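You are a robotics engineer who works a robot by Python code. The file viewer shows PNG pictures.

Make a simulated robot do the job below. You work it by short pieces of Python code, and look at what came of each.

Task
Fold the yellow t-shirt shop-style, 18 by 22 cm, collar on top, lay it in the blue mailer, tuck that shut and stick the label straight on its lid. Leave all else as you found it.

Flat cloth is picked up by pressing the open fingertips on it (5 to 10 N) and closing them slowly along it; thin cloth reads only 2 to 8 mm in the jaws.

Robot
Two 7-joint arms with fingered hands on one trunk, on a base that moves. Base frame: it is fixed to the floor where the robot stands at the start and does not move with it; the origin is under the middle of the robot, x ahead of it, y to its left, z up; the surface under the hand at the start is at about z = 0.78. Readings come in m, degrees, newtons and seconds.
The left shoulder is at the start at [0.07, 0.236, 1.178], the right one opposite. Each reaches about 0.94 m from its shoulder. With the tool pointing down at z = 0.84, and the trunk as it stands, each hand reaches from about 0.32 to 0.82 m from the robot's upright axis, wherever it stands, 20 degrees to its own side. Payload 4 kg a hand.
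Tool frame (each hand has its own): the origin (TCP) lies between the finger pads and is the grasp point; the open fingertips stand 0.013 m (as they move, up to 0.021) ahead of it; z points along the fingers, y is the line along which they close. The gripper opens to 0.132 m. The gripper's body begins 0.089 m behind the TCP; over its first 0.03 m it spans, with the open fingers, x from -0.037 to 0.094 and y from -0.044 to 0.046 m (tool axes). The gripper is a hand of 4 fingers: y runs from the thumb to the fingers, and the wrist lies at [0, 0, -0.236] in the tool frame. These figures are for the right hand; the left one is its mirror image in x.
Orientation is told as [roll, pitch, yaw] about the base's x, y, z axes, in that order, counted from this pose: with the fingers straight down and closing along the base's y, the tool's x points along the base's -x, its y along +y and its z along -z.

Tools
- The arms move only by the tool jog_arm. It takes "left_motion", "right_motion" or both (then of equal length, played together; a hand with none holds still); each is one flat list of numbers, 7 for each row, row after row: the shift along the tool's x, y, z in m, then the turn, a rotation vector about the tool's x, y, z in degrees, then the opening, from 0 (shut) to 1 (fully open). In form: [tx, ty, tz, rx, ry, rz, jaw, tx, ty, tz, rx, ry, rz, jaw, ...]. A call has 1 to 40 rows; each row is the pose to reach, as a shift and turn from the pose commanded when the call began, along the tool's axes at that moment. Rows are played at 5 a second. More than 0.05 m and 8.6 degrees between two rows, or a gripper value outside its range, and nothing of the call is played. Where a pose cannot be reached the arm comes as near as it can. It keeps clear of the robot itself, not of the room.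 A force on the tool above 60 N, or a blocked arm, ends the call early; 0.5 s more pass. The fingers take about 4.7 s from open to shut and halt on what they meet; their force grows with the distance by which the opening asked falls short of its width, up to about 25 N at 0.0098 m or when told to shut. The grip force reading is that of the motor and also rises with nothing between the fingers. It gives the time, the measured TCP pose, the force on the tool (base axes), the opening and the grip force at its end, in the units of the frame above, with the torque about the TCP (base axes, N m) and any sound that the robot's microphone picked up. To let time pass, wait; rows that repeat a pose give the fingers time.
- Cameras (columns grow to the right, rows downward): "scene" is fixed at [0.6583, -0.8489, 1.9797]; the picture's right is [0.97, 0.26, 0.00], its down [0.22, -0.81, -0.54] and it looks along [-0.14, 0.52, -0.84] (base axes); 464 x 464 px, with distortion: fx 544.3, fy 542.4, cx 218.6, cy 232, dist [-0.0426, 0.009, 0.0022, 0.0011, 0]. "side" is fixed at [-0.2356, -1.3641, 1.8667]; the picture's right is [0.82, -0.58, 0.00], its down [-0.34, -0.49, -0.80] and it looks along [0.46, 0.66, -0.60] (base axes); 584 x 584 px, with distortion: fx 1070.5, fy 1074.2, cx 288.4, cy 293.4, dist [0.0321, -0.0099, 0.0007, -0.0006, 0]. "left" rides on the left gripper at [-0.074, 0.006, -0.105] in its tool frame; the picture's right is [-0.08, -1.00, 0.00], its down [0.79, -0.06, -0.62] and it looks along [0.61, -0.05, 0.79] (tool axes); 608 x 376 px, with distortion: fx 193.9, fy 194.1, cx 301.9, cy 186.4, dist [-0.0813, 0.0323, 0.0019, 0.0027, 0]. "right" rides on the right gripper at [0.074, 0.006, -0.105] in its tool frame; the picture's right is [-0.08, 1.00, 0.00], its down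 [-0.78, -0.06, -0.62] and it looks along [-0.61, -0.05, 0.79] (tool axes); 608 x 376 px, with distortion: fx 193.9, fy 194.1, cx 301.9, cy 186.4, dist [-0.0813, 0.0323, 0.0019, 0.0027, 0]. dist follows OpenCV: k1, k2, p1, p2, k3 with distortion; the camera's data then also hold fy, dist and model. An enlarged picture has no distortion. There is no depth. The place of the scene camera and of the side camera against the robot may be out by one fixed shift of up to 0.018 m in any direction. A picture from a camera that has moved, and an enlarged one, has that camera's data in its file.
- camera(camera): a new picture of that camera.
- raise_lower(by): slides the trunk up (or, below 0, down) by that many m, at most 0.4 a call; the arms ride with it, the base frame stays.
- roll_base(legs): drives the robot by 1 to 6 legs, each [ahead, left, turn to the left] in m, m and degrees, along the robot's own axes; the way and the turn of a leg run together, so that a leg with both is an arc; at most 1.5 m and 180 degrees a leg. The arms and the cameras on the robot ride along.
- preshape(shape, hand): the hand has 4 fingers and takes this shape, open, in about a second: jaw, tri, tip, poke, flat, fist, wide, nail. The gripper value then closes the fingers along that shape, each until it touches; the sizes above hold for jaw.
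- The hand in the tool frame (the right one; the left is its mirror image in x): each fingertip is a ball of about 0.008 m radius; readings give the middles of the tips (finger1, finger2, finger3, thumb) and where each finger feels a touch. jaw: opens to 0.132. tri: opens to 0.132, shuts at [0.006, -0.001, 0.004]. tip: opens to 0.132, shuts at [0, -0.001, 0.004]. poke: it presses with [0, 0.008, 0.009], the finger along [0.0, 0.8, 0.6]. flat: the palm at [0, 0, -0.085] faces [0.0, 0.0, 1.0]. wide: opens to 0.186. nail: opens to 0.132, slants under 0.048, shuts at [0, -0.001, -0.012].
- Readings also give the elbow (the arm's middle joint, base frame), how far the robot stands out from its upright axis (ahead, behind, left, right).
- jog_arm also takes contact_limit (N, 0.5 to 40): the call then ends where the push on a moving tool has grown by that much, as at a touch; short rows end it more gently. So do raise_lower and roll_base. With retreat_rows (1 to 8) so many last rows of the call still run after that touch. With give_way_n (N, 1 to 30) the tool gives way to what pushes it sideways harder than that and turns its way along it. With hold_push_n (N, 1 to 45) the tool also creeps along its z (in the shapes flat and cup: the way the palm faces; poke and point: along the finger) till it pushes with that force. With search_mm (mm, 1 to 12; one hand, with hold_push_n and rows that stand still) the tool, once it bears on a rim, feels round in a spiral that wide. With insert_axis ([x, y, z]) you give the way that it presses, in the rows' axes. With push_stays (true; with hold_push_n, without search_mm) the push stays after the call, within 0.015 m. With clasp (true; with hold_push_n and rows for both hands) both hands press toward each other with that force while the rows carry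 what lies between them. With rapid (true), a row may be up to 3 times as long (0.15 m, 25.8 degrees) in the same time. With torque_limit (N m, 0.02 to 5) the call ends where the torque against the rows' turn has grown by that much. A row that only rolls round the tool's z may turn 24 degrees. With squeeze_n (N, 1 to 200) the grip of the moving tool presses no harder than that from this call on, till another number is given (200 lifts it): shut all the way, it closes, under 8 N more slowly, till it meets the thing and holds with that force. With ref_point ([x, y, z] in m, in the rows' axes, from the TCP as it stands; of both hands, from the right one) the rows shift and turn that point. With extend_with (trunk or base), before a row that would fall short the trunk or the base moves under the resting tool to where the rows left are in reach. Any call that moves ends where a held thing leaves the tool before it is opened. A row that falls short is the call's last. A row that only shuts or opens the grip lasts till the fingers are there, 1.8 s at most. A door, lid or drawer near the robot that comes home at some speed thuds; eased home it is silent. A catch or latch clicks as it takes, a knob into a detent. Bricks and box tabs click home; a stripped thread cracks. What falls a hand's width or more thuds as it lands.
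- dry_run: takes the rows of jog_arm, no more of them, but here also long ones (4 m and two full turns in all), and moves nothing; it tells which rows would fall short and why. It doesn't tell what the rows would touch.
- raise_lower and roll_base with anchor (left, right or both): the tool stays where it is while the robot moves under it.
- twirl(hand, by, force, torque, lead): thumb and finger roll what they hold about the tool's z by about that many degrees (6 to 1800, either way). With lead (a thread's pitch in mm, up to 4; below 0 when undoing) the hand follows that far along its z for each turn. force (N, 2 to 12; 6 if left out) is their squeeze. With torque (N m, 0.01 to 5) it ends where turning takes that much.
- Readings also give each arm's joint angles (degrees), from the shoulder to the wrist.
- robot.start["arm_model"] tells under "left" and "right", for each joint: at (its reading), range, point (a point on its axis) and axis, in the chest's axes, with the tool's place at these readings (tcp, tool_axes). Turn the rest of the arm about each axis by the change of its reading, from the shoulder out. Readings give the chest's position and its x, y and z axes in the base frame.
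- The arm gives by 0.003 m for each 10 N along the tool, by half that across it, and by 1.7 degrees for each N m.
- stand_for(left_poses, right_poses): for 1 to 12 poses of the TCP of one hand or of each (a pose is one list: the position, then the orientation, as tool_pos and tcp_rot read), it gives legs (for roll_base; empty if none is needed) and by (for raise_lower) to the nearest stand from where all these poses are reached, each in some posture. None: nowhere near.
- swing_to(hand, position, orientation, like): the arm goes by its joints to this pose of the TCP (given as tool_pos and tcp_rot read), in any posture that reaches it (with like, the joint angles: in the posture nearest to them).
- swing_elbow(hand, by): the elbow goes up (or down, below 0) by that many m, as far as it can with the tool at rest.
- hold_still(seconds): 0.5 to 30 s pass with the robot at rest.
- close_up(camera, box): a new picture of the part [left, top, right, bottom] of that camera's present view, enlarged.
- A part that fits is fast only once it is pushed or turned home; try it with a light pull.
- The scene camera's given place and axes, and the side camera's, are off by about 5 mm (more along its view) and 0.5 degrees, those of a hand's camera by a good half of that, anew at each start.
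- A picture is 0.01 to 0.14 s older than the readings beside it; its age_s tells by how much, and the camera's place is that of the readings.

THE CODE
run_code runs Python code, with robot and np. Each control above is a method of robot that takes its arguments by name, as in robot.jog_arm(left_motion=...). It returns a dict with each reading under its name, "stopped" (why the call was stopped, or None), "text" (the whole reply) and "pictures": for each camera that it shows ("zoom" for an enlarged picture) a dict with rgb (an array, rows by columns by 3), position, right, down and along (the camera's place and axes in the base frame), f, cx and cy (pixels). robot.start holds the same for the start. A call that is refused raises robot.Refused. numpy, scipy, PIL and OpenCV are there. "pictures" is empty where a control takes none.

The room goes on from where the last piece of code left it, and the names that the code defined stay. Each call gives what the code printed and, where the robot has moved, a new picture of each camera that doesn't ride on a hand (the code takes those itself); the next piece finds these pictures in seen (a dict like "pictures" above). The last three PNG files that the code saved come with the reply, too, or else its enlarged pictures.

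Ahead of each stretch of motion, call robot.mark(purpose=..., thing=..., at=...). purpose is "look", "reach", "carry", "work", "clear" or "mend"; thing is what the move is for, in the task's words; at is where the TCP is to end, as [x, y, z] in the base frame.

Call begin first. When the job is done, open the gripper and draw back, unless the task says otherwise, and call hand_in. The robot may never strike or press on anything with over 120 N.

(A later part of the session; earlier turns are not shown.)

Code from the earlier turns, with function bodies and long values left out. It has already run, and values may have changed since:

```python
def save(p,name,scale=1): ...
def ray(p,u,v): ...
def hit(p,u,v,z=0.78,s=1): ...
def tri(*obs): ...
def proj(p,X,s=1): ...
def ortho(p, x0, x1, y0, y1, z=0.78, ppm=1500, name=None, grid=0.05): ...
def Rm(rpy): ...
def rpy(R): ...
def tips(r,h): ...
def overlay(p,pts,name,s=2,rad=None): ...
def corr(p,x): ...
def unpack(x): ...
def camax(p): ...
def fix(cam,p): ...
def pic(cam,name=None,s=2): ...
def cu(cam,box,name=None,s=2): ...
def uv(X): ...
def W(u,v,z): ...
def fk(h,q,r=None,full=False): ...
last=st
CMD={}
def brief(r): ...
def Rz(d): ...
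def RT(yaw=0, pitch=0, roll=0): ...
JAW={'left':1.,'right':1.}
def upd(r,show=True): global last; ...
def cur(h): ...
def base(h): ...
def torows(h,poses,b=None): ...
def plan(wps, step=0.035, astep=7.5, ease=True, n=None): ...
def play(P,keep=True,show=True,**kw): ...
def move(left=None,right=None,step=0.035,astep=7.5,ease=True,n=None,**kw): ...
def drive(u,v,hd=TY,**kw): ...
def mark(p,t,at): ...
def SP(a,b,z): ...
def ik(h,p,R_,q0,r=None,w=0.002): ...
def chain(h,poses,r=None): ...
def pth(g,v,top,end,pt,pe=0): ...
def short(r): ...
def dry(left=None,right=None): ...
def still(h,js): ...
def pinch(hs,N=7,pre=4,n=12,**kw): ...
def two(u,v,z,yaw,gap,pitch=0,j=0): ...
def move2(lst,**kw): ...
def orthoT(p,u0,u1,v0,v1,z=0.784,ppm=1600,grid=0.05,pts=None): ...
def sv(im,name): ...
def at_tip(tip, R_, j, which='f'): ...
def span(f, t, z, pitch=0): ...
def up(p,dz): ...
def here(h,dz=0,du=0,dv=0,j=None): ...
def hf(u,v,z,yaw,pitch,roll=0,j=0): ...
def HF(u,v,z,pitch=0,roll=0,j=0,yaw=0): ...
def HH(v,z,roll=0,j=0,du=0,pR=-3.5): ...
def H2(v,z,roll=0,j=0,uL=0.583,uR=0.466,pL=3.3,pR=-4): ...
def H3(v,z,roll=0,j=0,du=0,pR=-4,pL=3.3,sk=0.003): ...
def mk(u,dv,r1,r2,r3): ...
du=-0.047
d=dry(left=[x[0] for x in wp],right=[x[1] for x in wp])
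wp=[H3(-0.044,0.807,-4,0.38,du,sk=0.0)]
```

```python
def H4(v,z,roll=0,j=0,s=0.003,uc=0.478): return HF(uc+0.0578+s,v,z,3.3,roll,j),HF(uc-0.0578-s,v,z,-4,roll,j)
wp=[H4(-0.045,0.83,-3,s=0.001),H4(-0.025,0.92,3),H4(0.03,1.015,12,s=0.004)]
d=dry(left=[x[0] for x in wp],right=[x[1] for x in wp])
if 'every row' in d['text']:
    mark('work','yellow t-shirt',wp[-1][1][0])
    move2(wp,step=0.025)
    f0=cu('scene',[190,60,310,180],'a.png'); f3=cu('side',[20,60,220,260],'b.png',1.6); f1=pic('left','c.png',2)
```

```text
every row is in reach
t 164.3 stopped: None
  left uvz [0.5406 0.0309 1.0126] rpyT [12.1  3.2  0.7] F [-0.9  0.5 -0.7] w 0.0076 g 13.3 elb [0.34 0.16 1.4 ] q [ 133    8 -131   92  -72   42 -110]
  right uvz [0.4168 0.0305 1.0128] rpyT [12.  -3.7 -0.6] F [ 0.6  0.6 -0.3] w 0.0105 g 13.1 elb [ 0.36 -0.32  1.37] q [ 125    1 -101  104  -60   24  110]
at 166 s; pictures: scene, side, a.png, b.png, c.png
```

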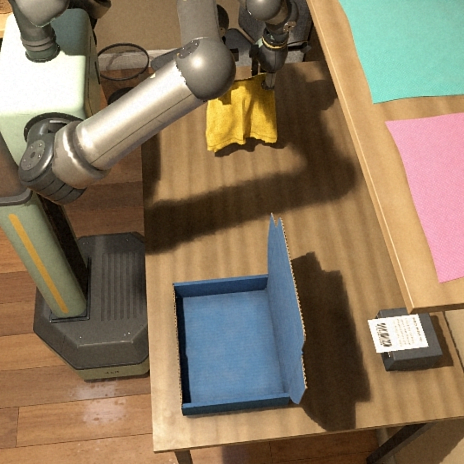

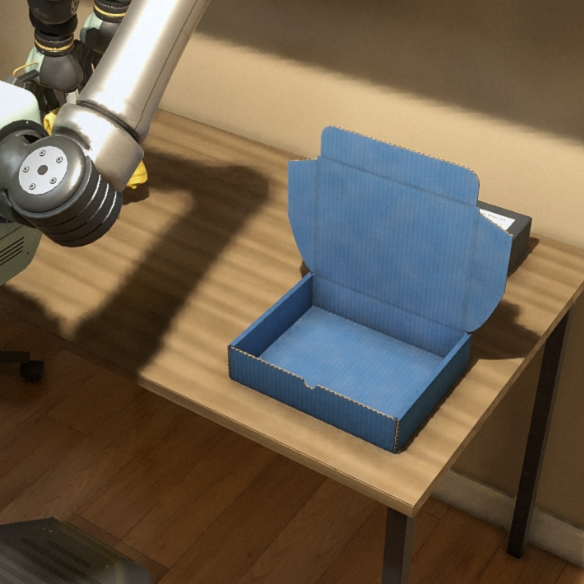

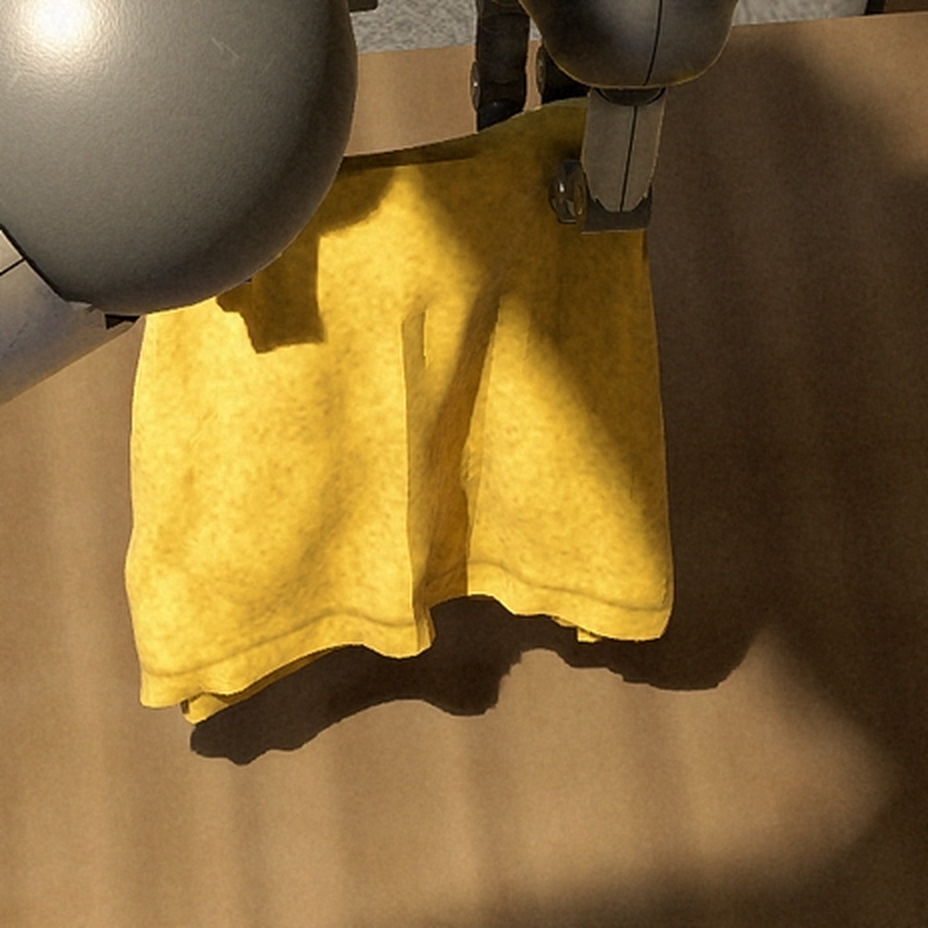

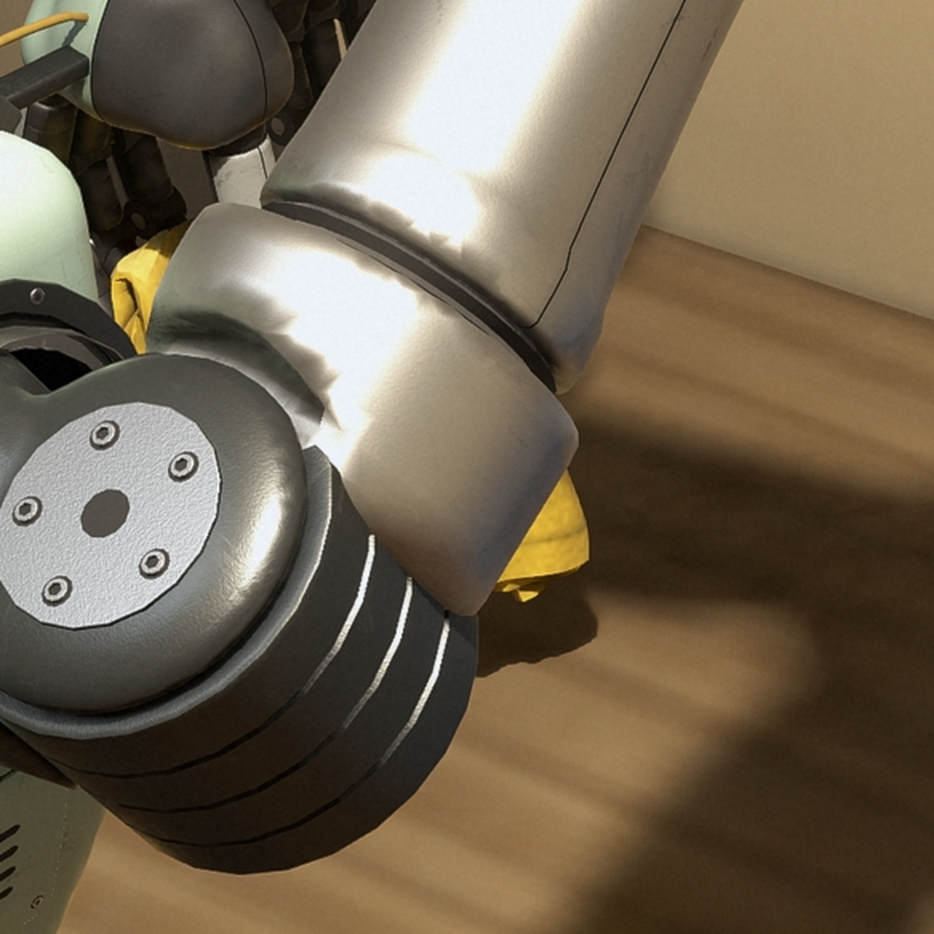

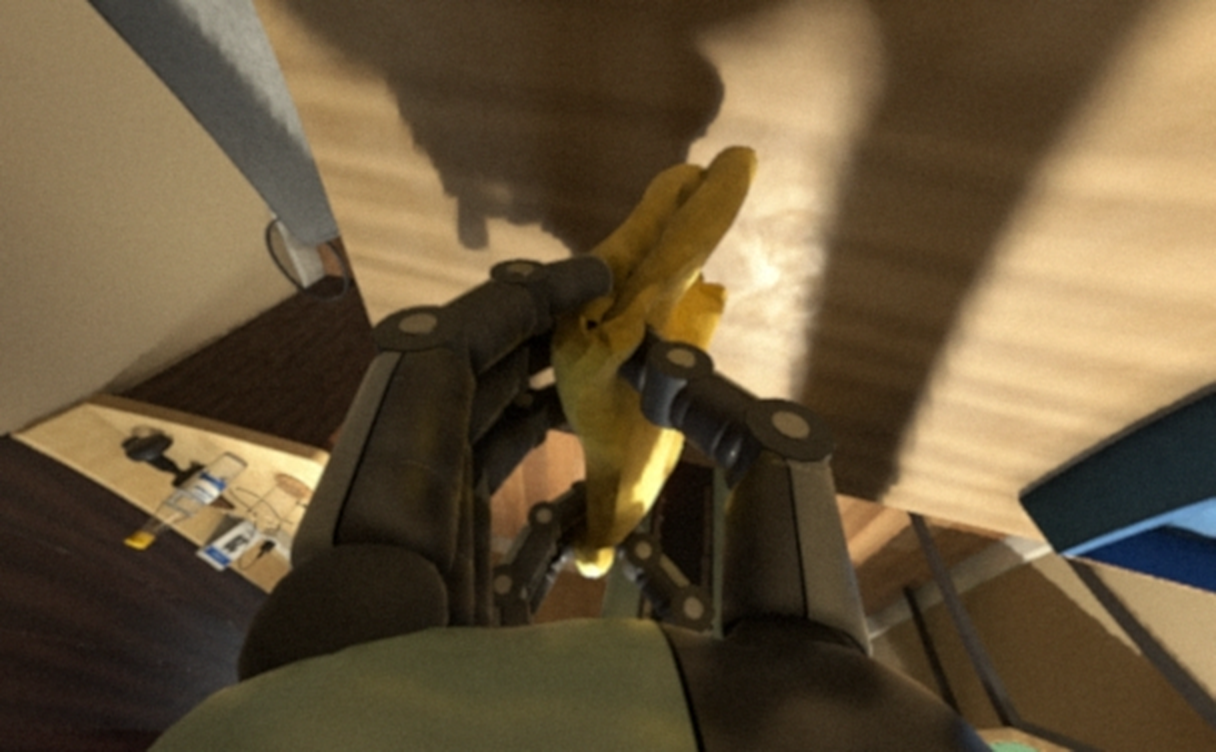

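```python
f2=pic('right','a.png',2)
g1=cu('left',[270,40,430,200],'b.png',2); g2=cu('right',[190,40,350,200],'c.png',2)
X,res=tri((f0,670,632,2),(f3,588,562,1.6)); print('far hem',uv(X),res)
X,res=tri((f0,670,632,2),(f1,748,150,2)); print('far hem',uv(X),res)
X,res=tri((f0,420,655,2),(f1,722,288,2)); print('mid hem',uv(X),res)
```

```text
far hem [ 0.5814 -0.0141  0.8346] [0.0004, 0.0004]
far hem [ 0.5795 -0.019   0.8399] [0.0008, 0.0008]
mid hem [ 0.4882 -0.027   0.8468] [0.0002, 0.0002]
at 166 s; pictures: a.png, b.png, c.png
```

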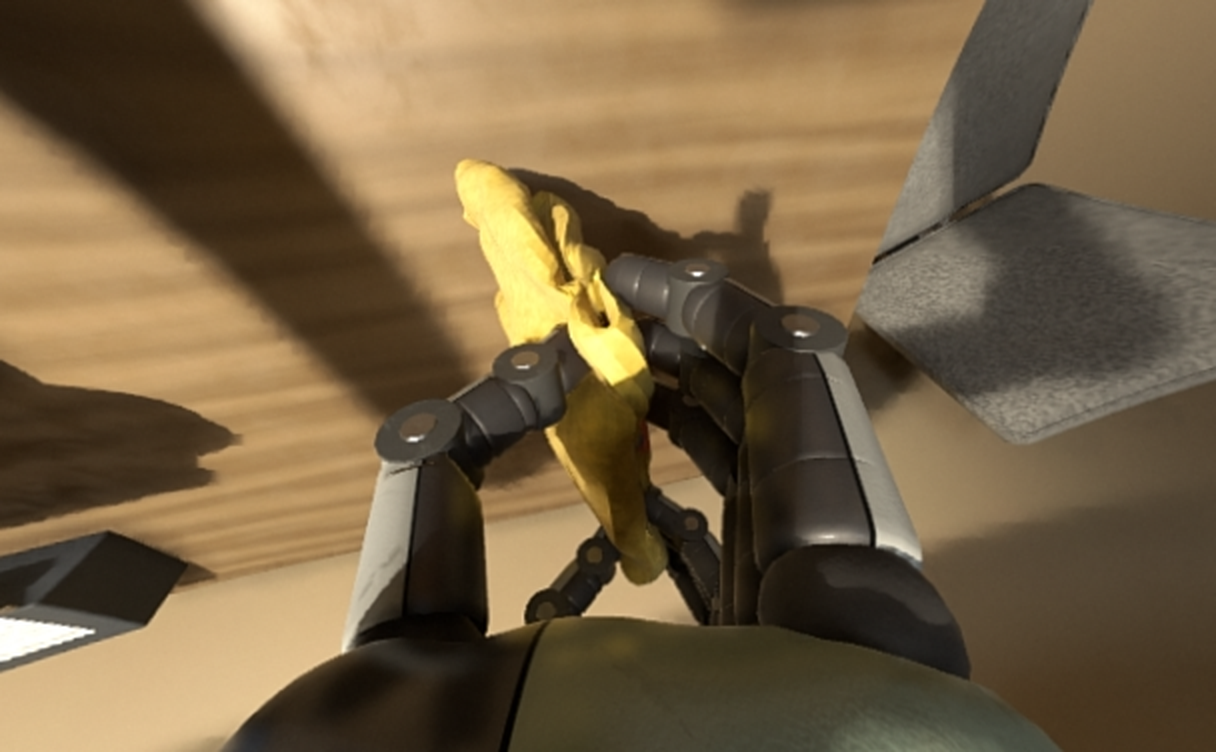

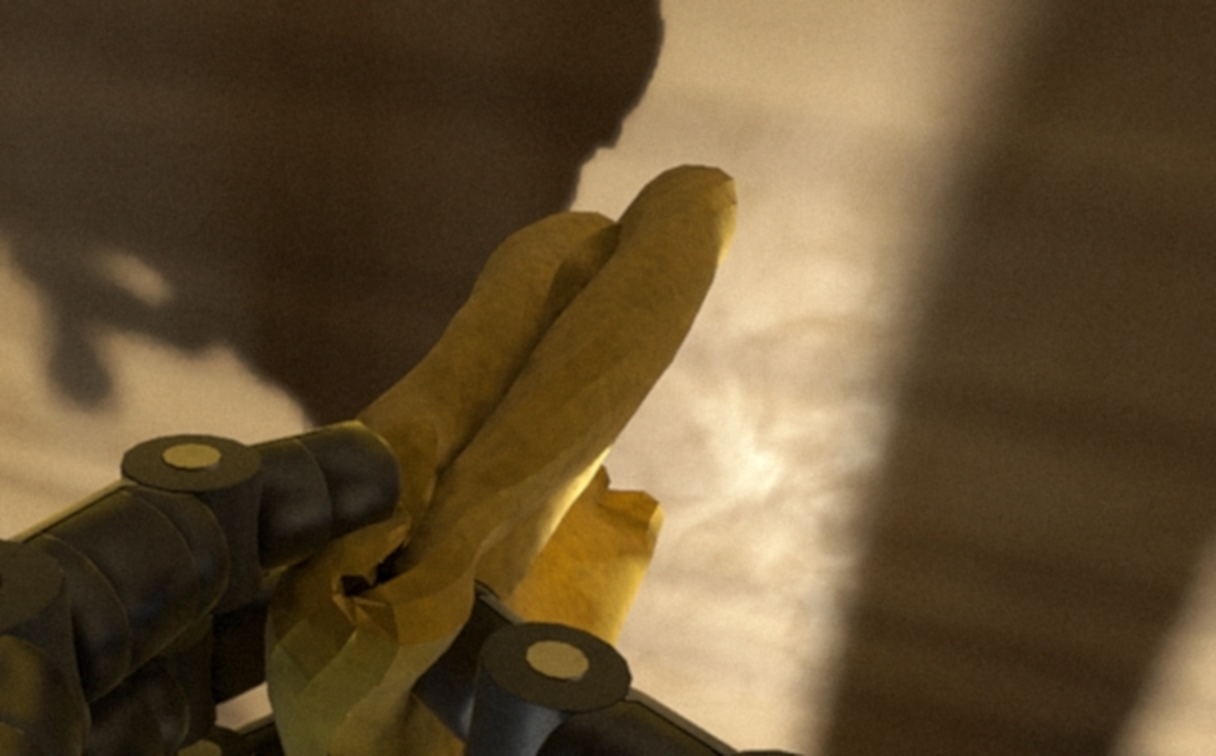

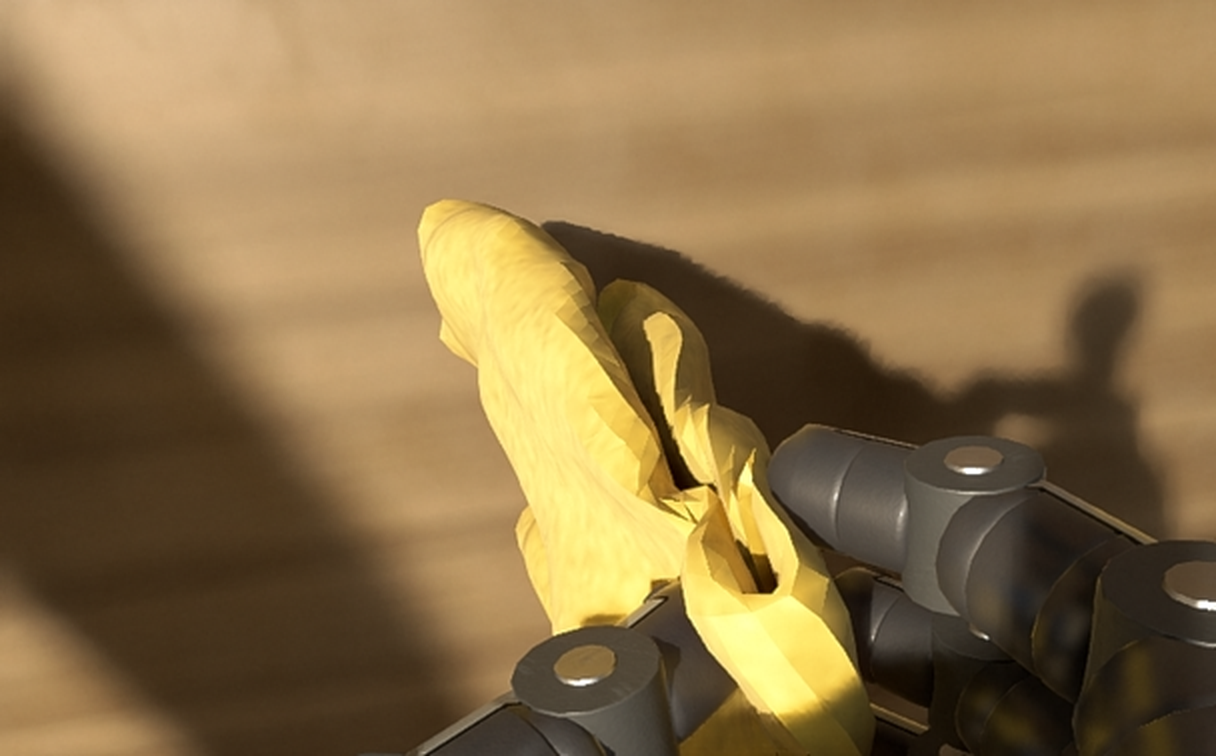

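```python
s_=0.004
wp=[H4(0.075,0.992,23,s=s_),H4(0.08,0.968,26,s=s_),H4(0.055,0.960,26,s=s_),H4(0.005,0.953,26,s=s_),H4(-0.04,0.928,24,s=s_)]
d=dry(left=[x[0] for x in wp],right=[x[1] for x in wp])
if 'every row' in d['text']:
    mark('work','yellow t-shirt',wp[-1][1][0])
    move2(wp,step=0.018)
    f0=cu('scene',[185,75,305,195],'a.png'); f1=pic('left','b.png',2); f2=pic('right','c.png',2)
```

```text
every row is in reach
t 169.3 stopped: None
  left uvz [ 0.5405 -0.0387  0.9249] rpyT [24.4  3.   1.6] F [-1.5  0.5 -0.6] w 0.0073 g 13.1 elb [0.36 0.03 1.34] q [ 122  -14 -137   79  -72   42 -103]
  right uvz [ 0.4168 -0.0406  0.9258] rpyT [24.2 -3.3 -1.4] F [ 0.8  1.4 -0.3] w 0.0103 g 13.3 elb [ 0.38 -0.44  1.3 ] q [ 113   21 -108  122  -47    4  104]
at 169 s; pictures: scene, side, a.png, b.png, c.png
```

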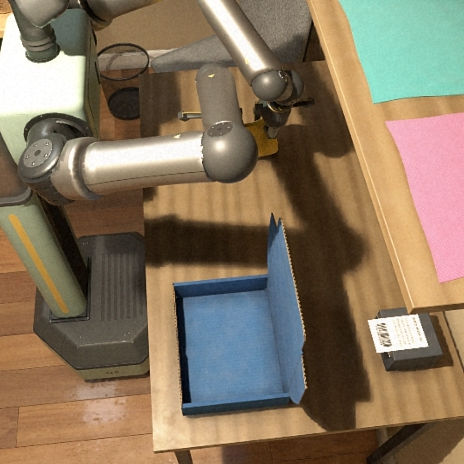

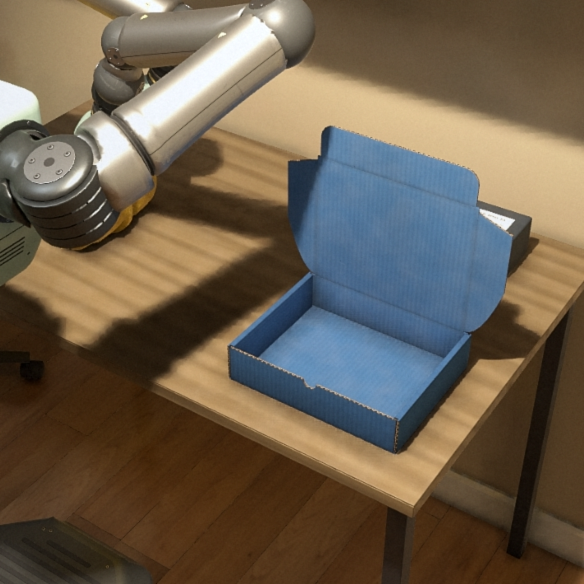

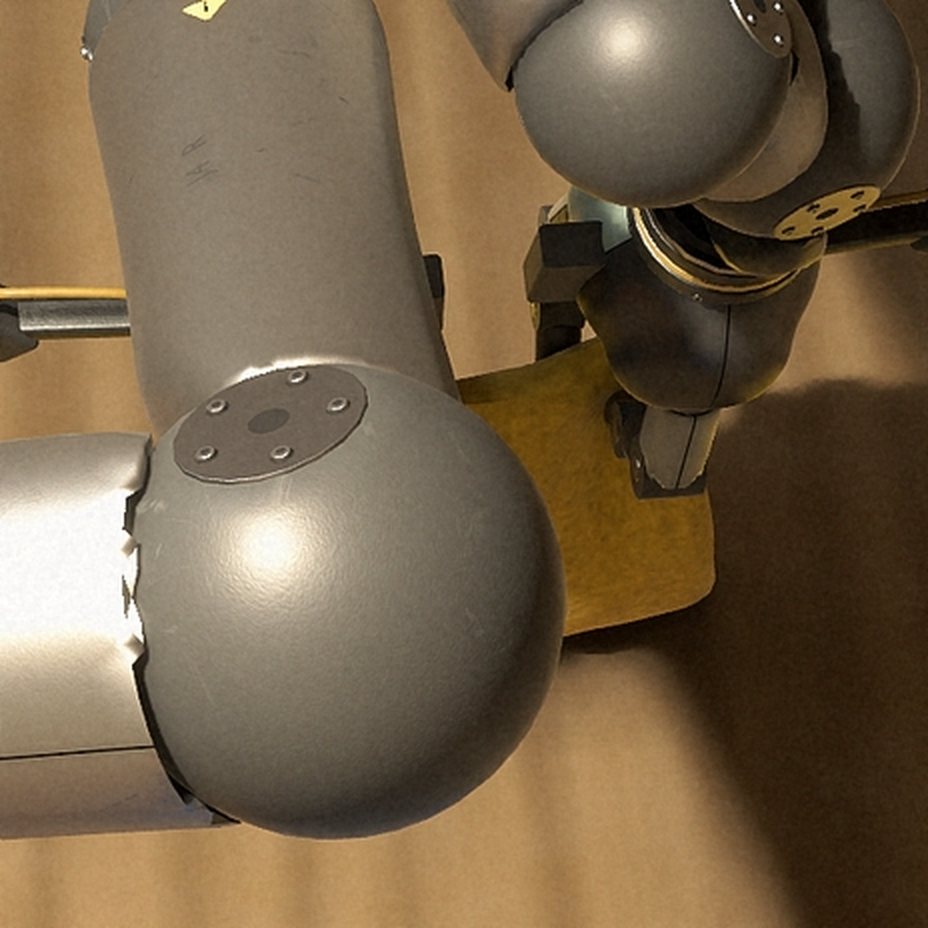

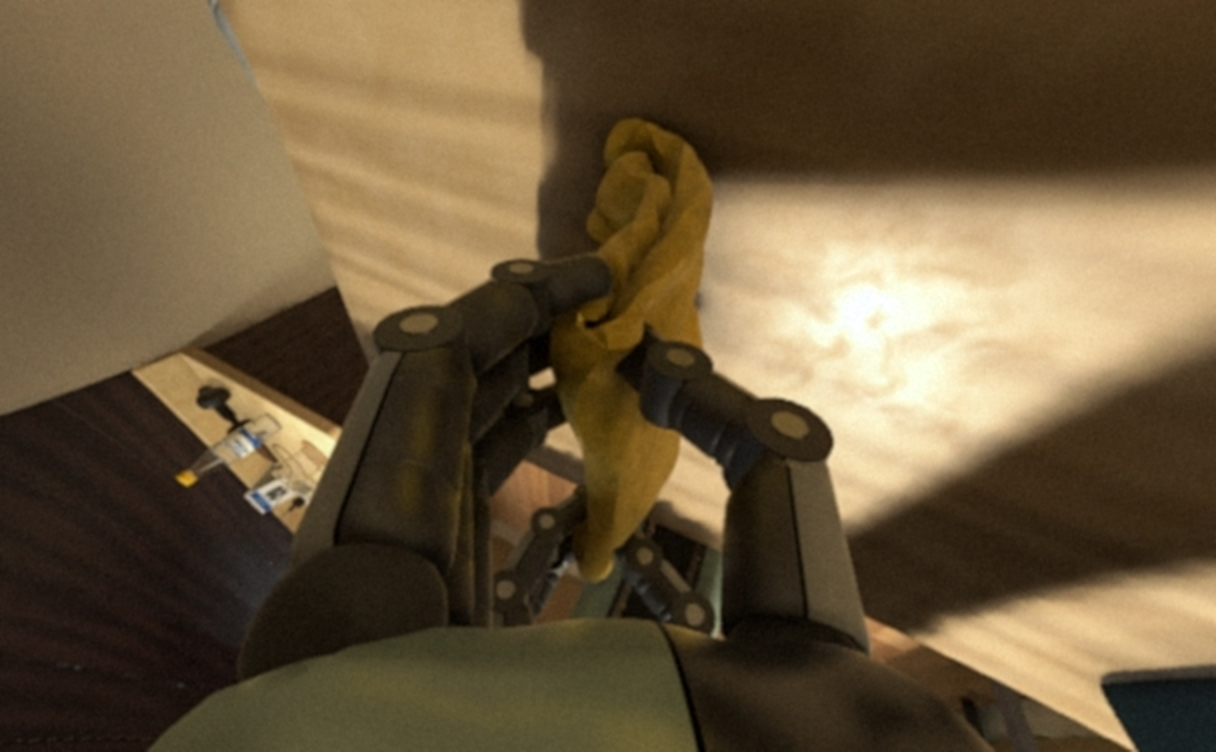

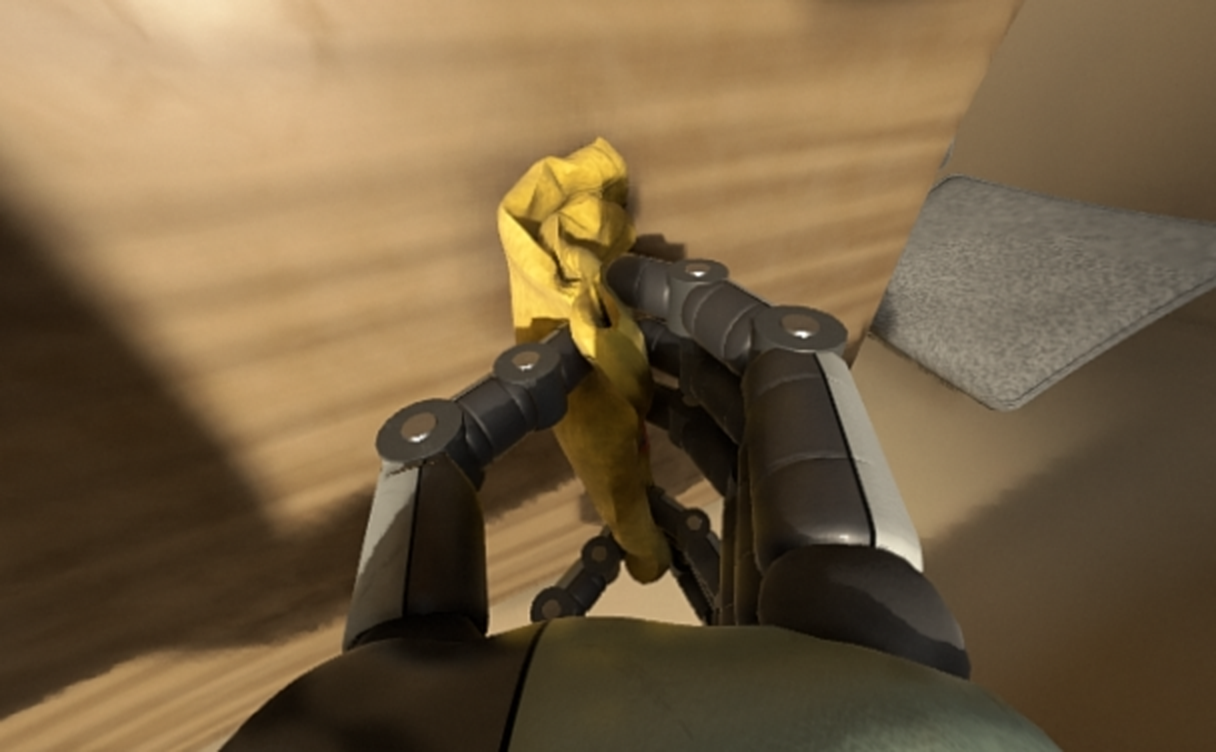

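```python
wp=[H4(-0.09,0.878,22,s=s_),H4(-0.145,0.824,18,s=s_)]
d=dry(left=[x[0] for x in wp],right=[x[1] for x in wp])
if 'every row' in d['text']:
    mark('work','yellow t-shirt',wp[-1][1][0])
    move2(wp,step=0.018)
    f0=cu('scene',[185,95,315,225],'a.png'); f1=pic('left','b.png',2); f2=pic('right','c.png',2)
```

```text
every row is in reach
t 172.1 stopped: None
  left uvz [ 0.5403 -0.1428  0.8203] rpyT [18.7  3.2  1.1] F [-1.6  1.1 -0.5] w 0.0073 g 12.6 elb [ 0.38 -0.03  1.22] q [ 102  -23 -131   55  -78   34 -107]
  right uvz [ 0.4171 -0.1447  0.8216] rpyT [18.2 -3.6 -1. ] F [1.4 1.3 0.3] w 0.01 g 13.4 elb [ 0.38 -0.49  1.25] q [ 106   30 -121  125  -45   -6   90]
at 173 s; pictures: scene, side, a.png, b.png, c.png
```

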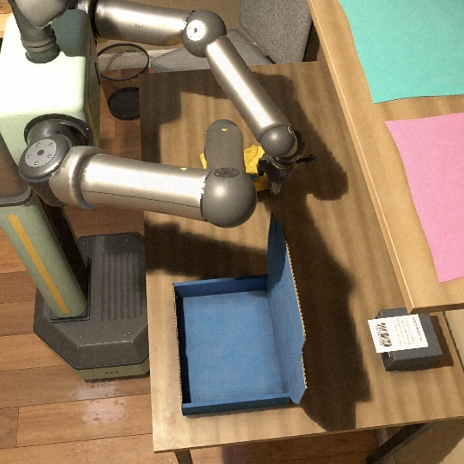

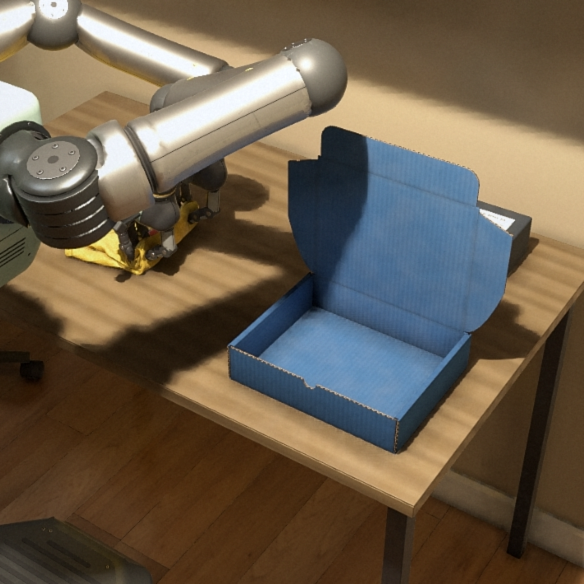

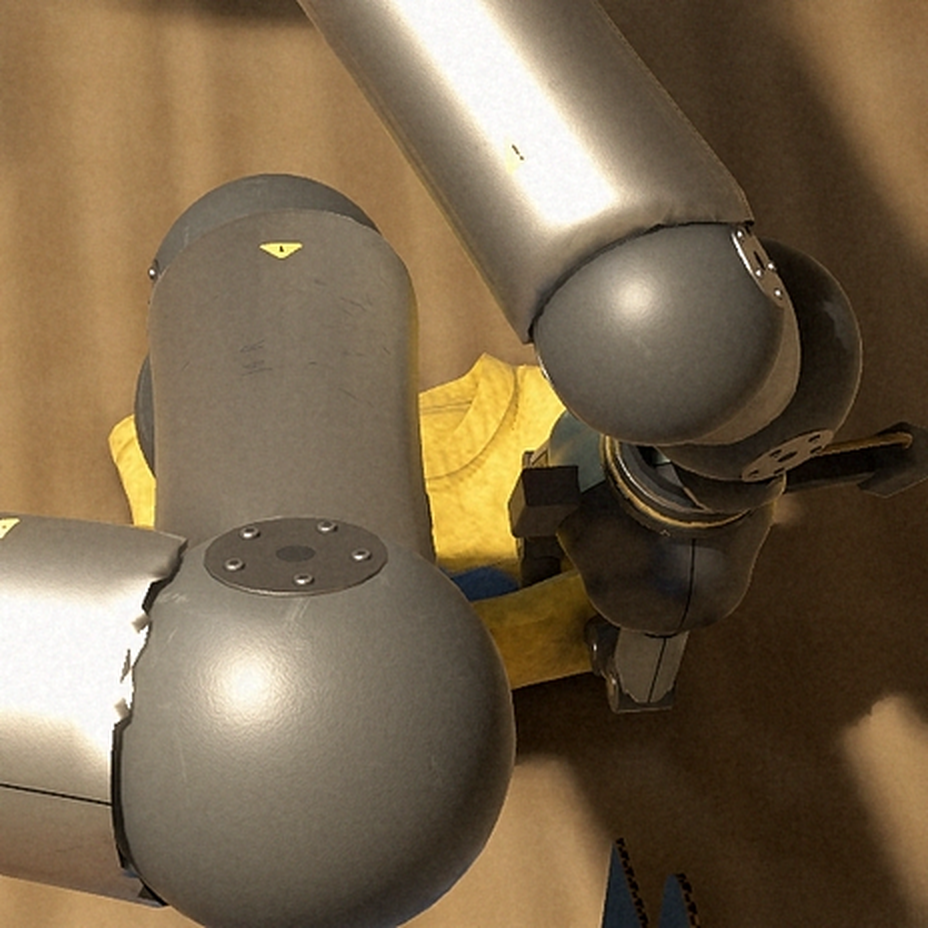

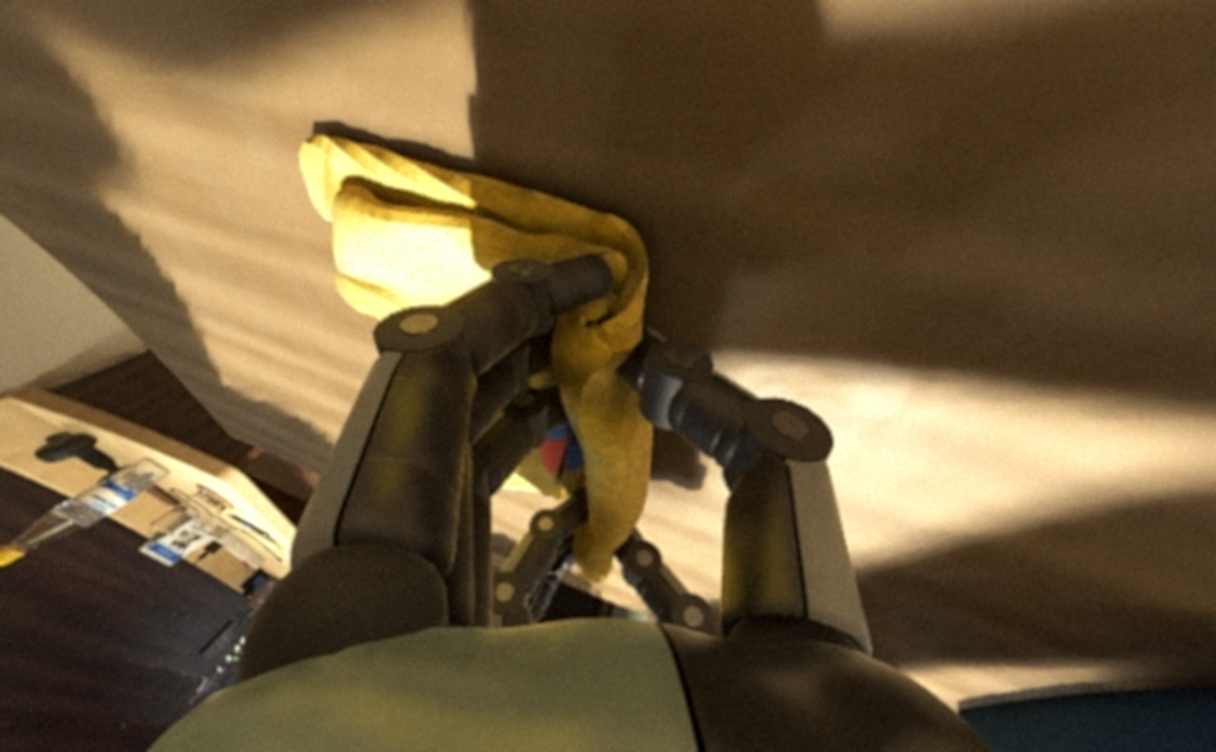

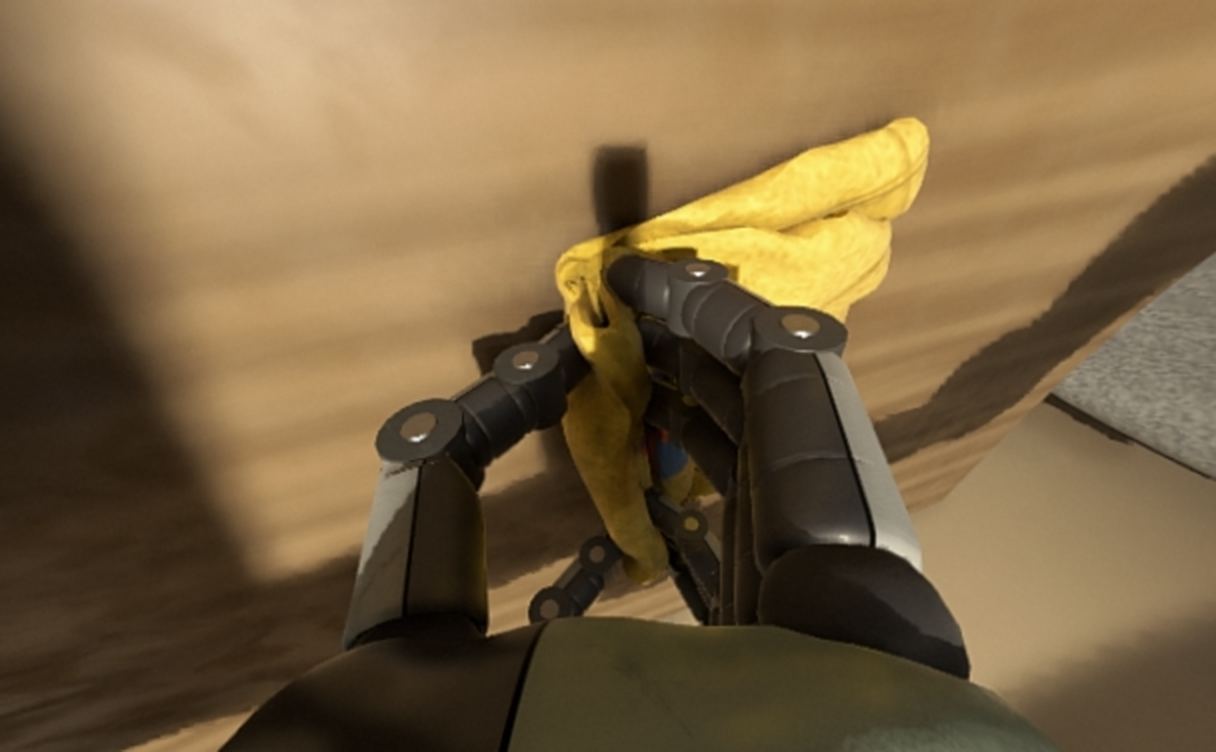

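```python
wp=[H4(-0.16,0.823,14,0.12,s=s_),H4(-0.19,0.822,8,0.28,s=s_),H4(-0.225,0.822,2,0.38,s=s_),H4(-0.228,0.865,0,0.38,s=s_),
    (HF(0.535,-0.11,0.925,2,-3,0.38),HF(0.425,-0.225,0.91,-2,2,0.38)),(HF(0.485,0.02,0.92,0,-6,0.38),HF(0.475,-0.2,0.92,0,5,0.38))]
d=dry(left=[x[0] for x in wp],right=[x[1] for x in wp])
if 'every row' in d['text']:
    mark('clear','yellow t-shirt',wp[-1][1][0])
    P1=plan({'left':[x[0] for x in wp[:3]],'right':[x[1] for x in wp[:3]]},step=0.014,ease=False)
    sb=(dict(CMD),dict(JAW))
    for i,h in enumerate(('left','right')): CMD[h]=wp[2][i][:2]; JAW[h]=0.38
    P2=plan({'left':[x[0] for x in wp[3:]],'right':[x[1] for x in wp[3:]]},step=0.035)
    CMD.clear(); CMD.update(sb[0]); JAW.update(sb[1])
    play({h:P1[h]+P2[h] for h in P1})
    f1=pic('left'); f2=pic('right'); f3=cu('side',[40,160,240,320],'c.png',1.6)
    sv(orthoT(f1,0.34,0.62,-0.25,0.1,z=0.795,ppm=3000),'a.png'); sv(orthoT(f2,0.34,0.62,-0.25,0.1,z=0.795,ppm=3000),'b.png')
```

```text
every row is in reach
t 177.7 stopped: None
  left uvz [0.4849 0.0219 0.9169] rpyT [-5.9  0.1  0.1] F [-0.3 -0.6  0.1] w 0.0489 g 0.2 elb [0.35 0.3  1.3 ] q [ 117   34 -115  114  -66   17 -100]
  right uvz [ 0.476  -0.199   0.9175] rpyT [5.  0.1 0.3] F [-0.2  0.2 -0.1] w 0.0491 g 0.1 elb [ 0.36 -0.47  1.33] q [ 120   26 -119  114  -61   19   86]
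at 178 s; pictures: scene, side, c.png, a.png, b.png
```

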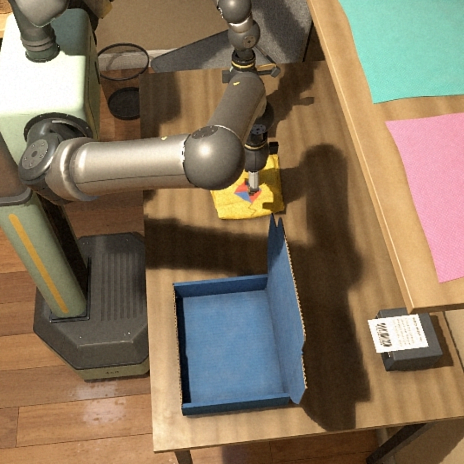

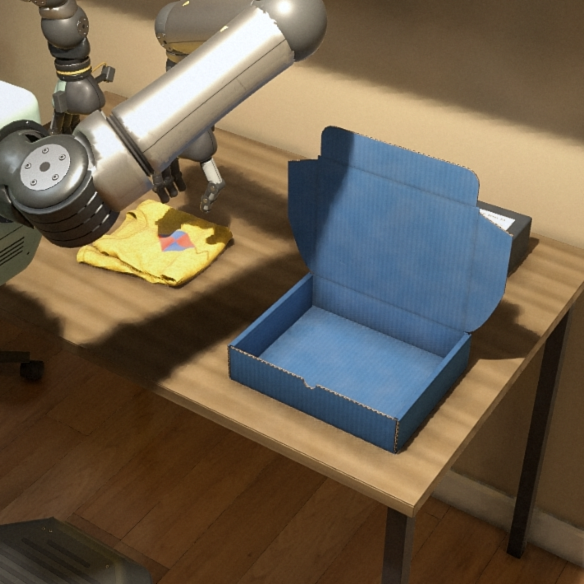

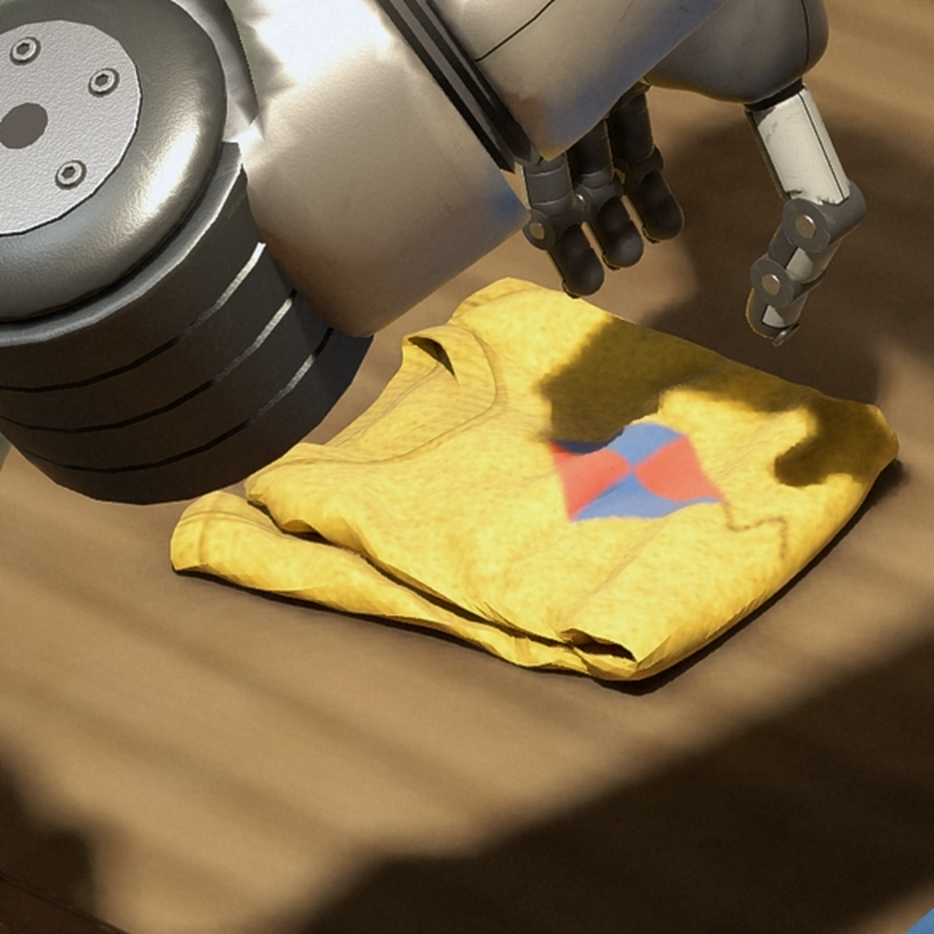

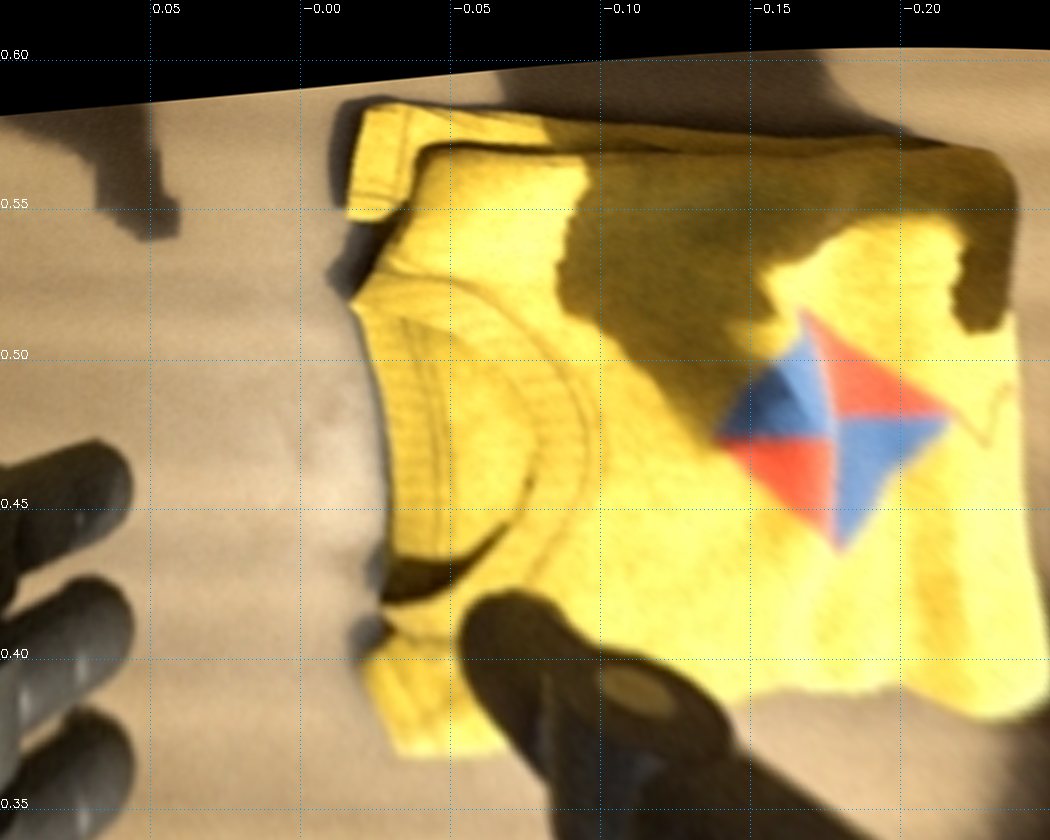

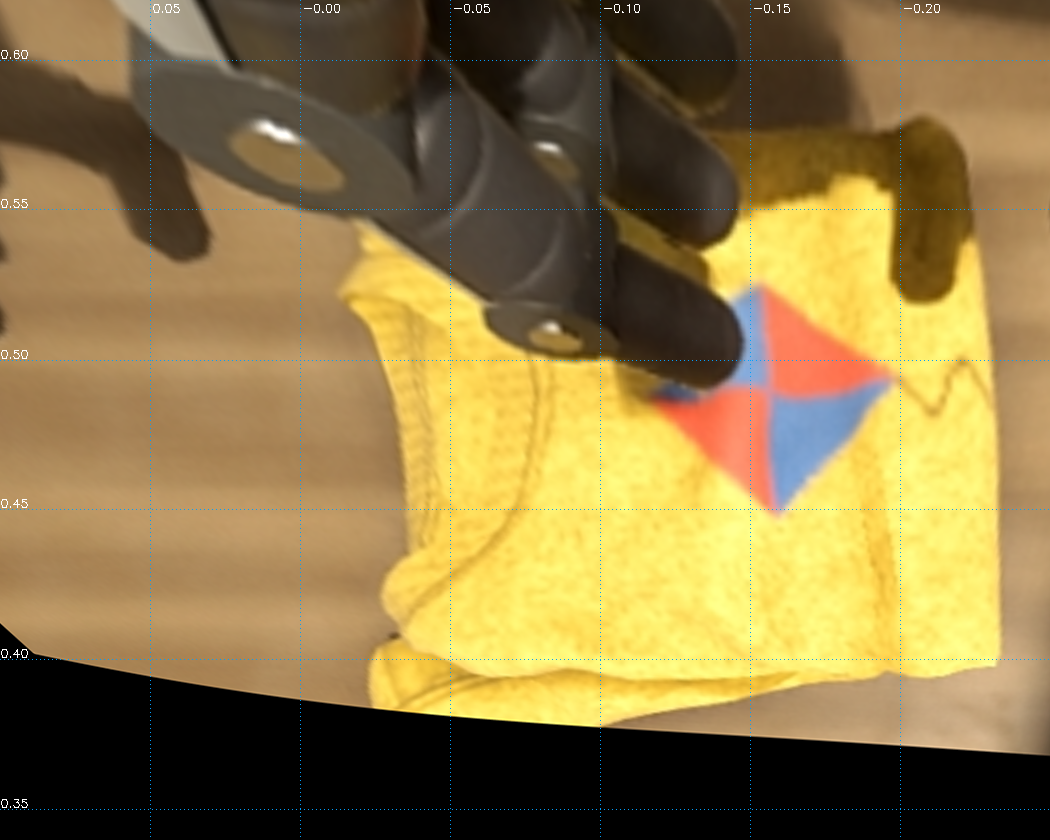

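```python
g1=cu('left',[270,0,500,230],'a.png',2); g3=cu('side',[70,200,160,290],'b.png',1.8); g0=cu('scene',[205,140,295,230],'c.png',2)
```

```text
at 178 s; pictures: a.png, b.png, c.png
```

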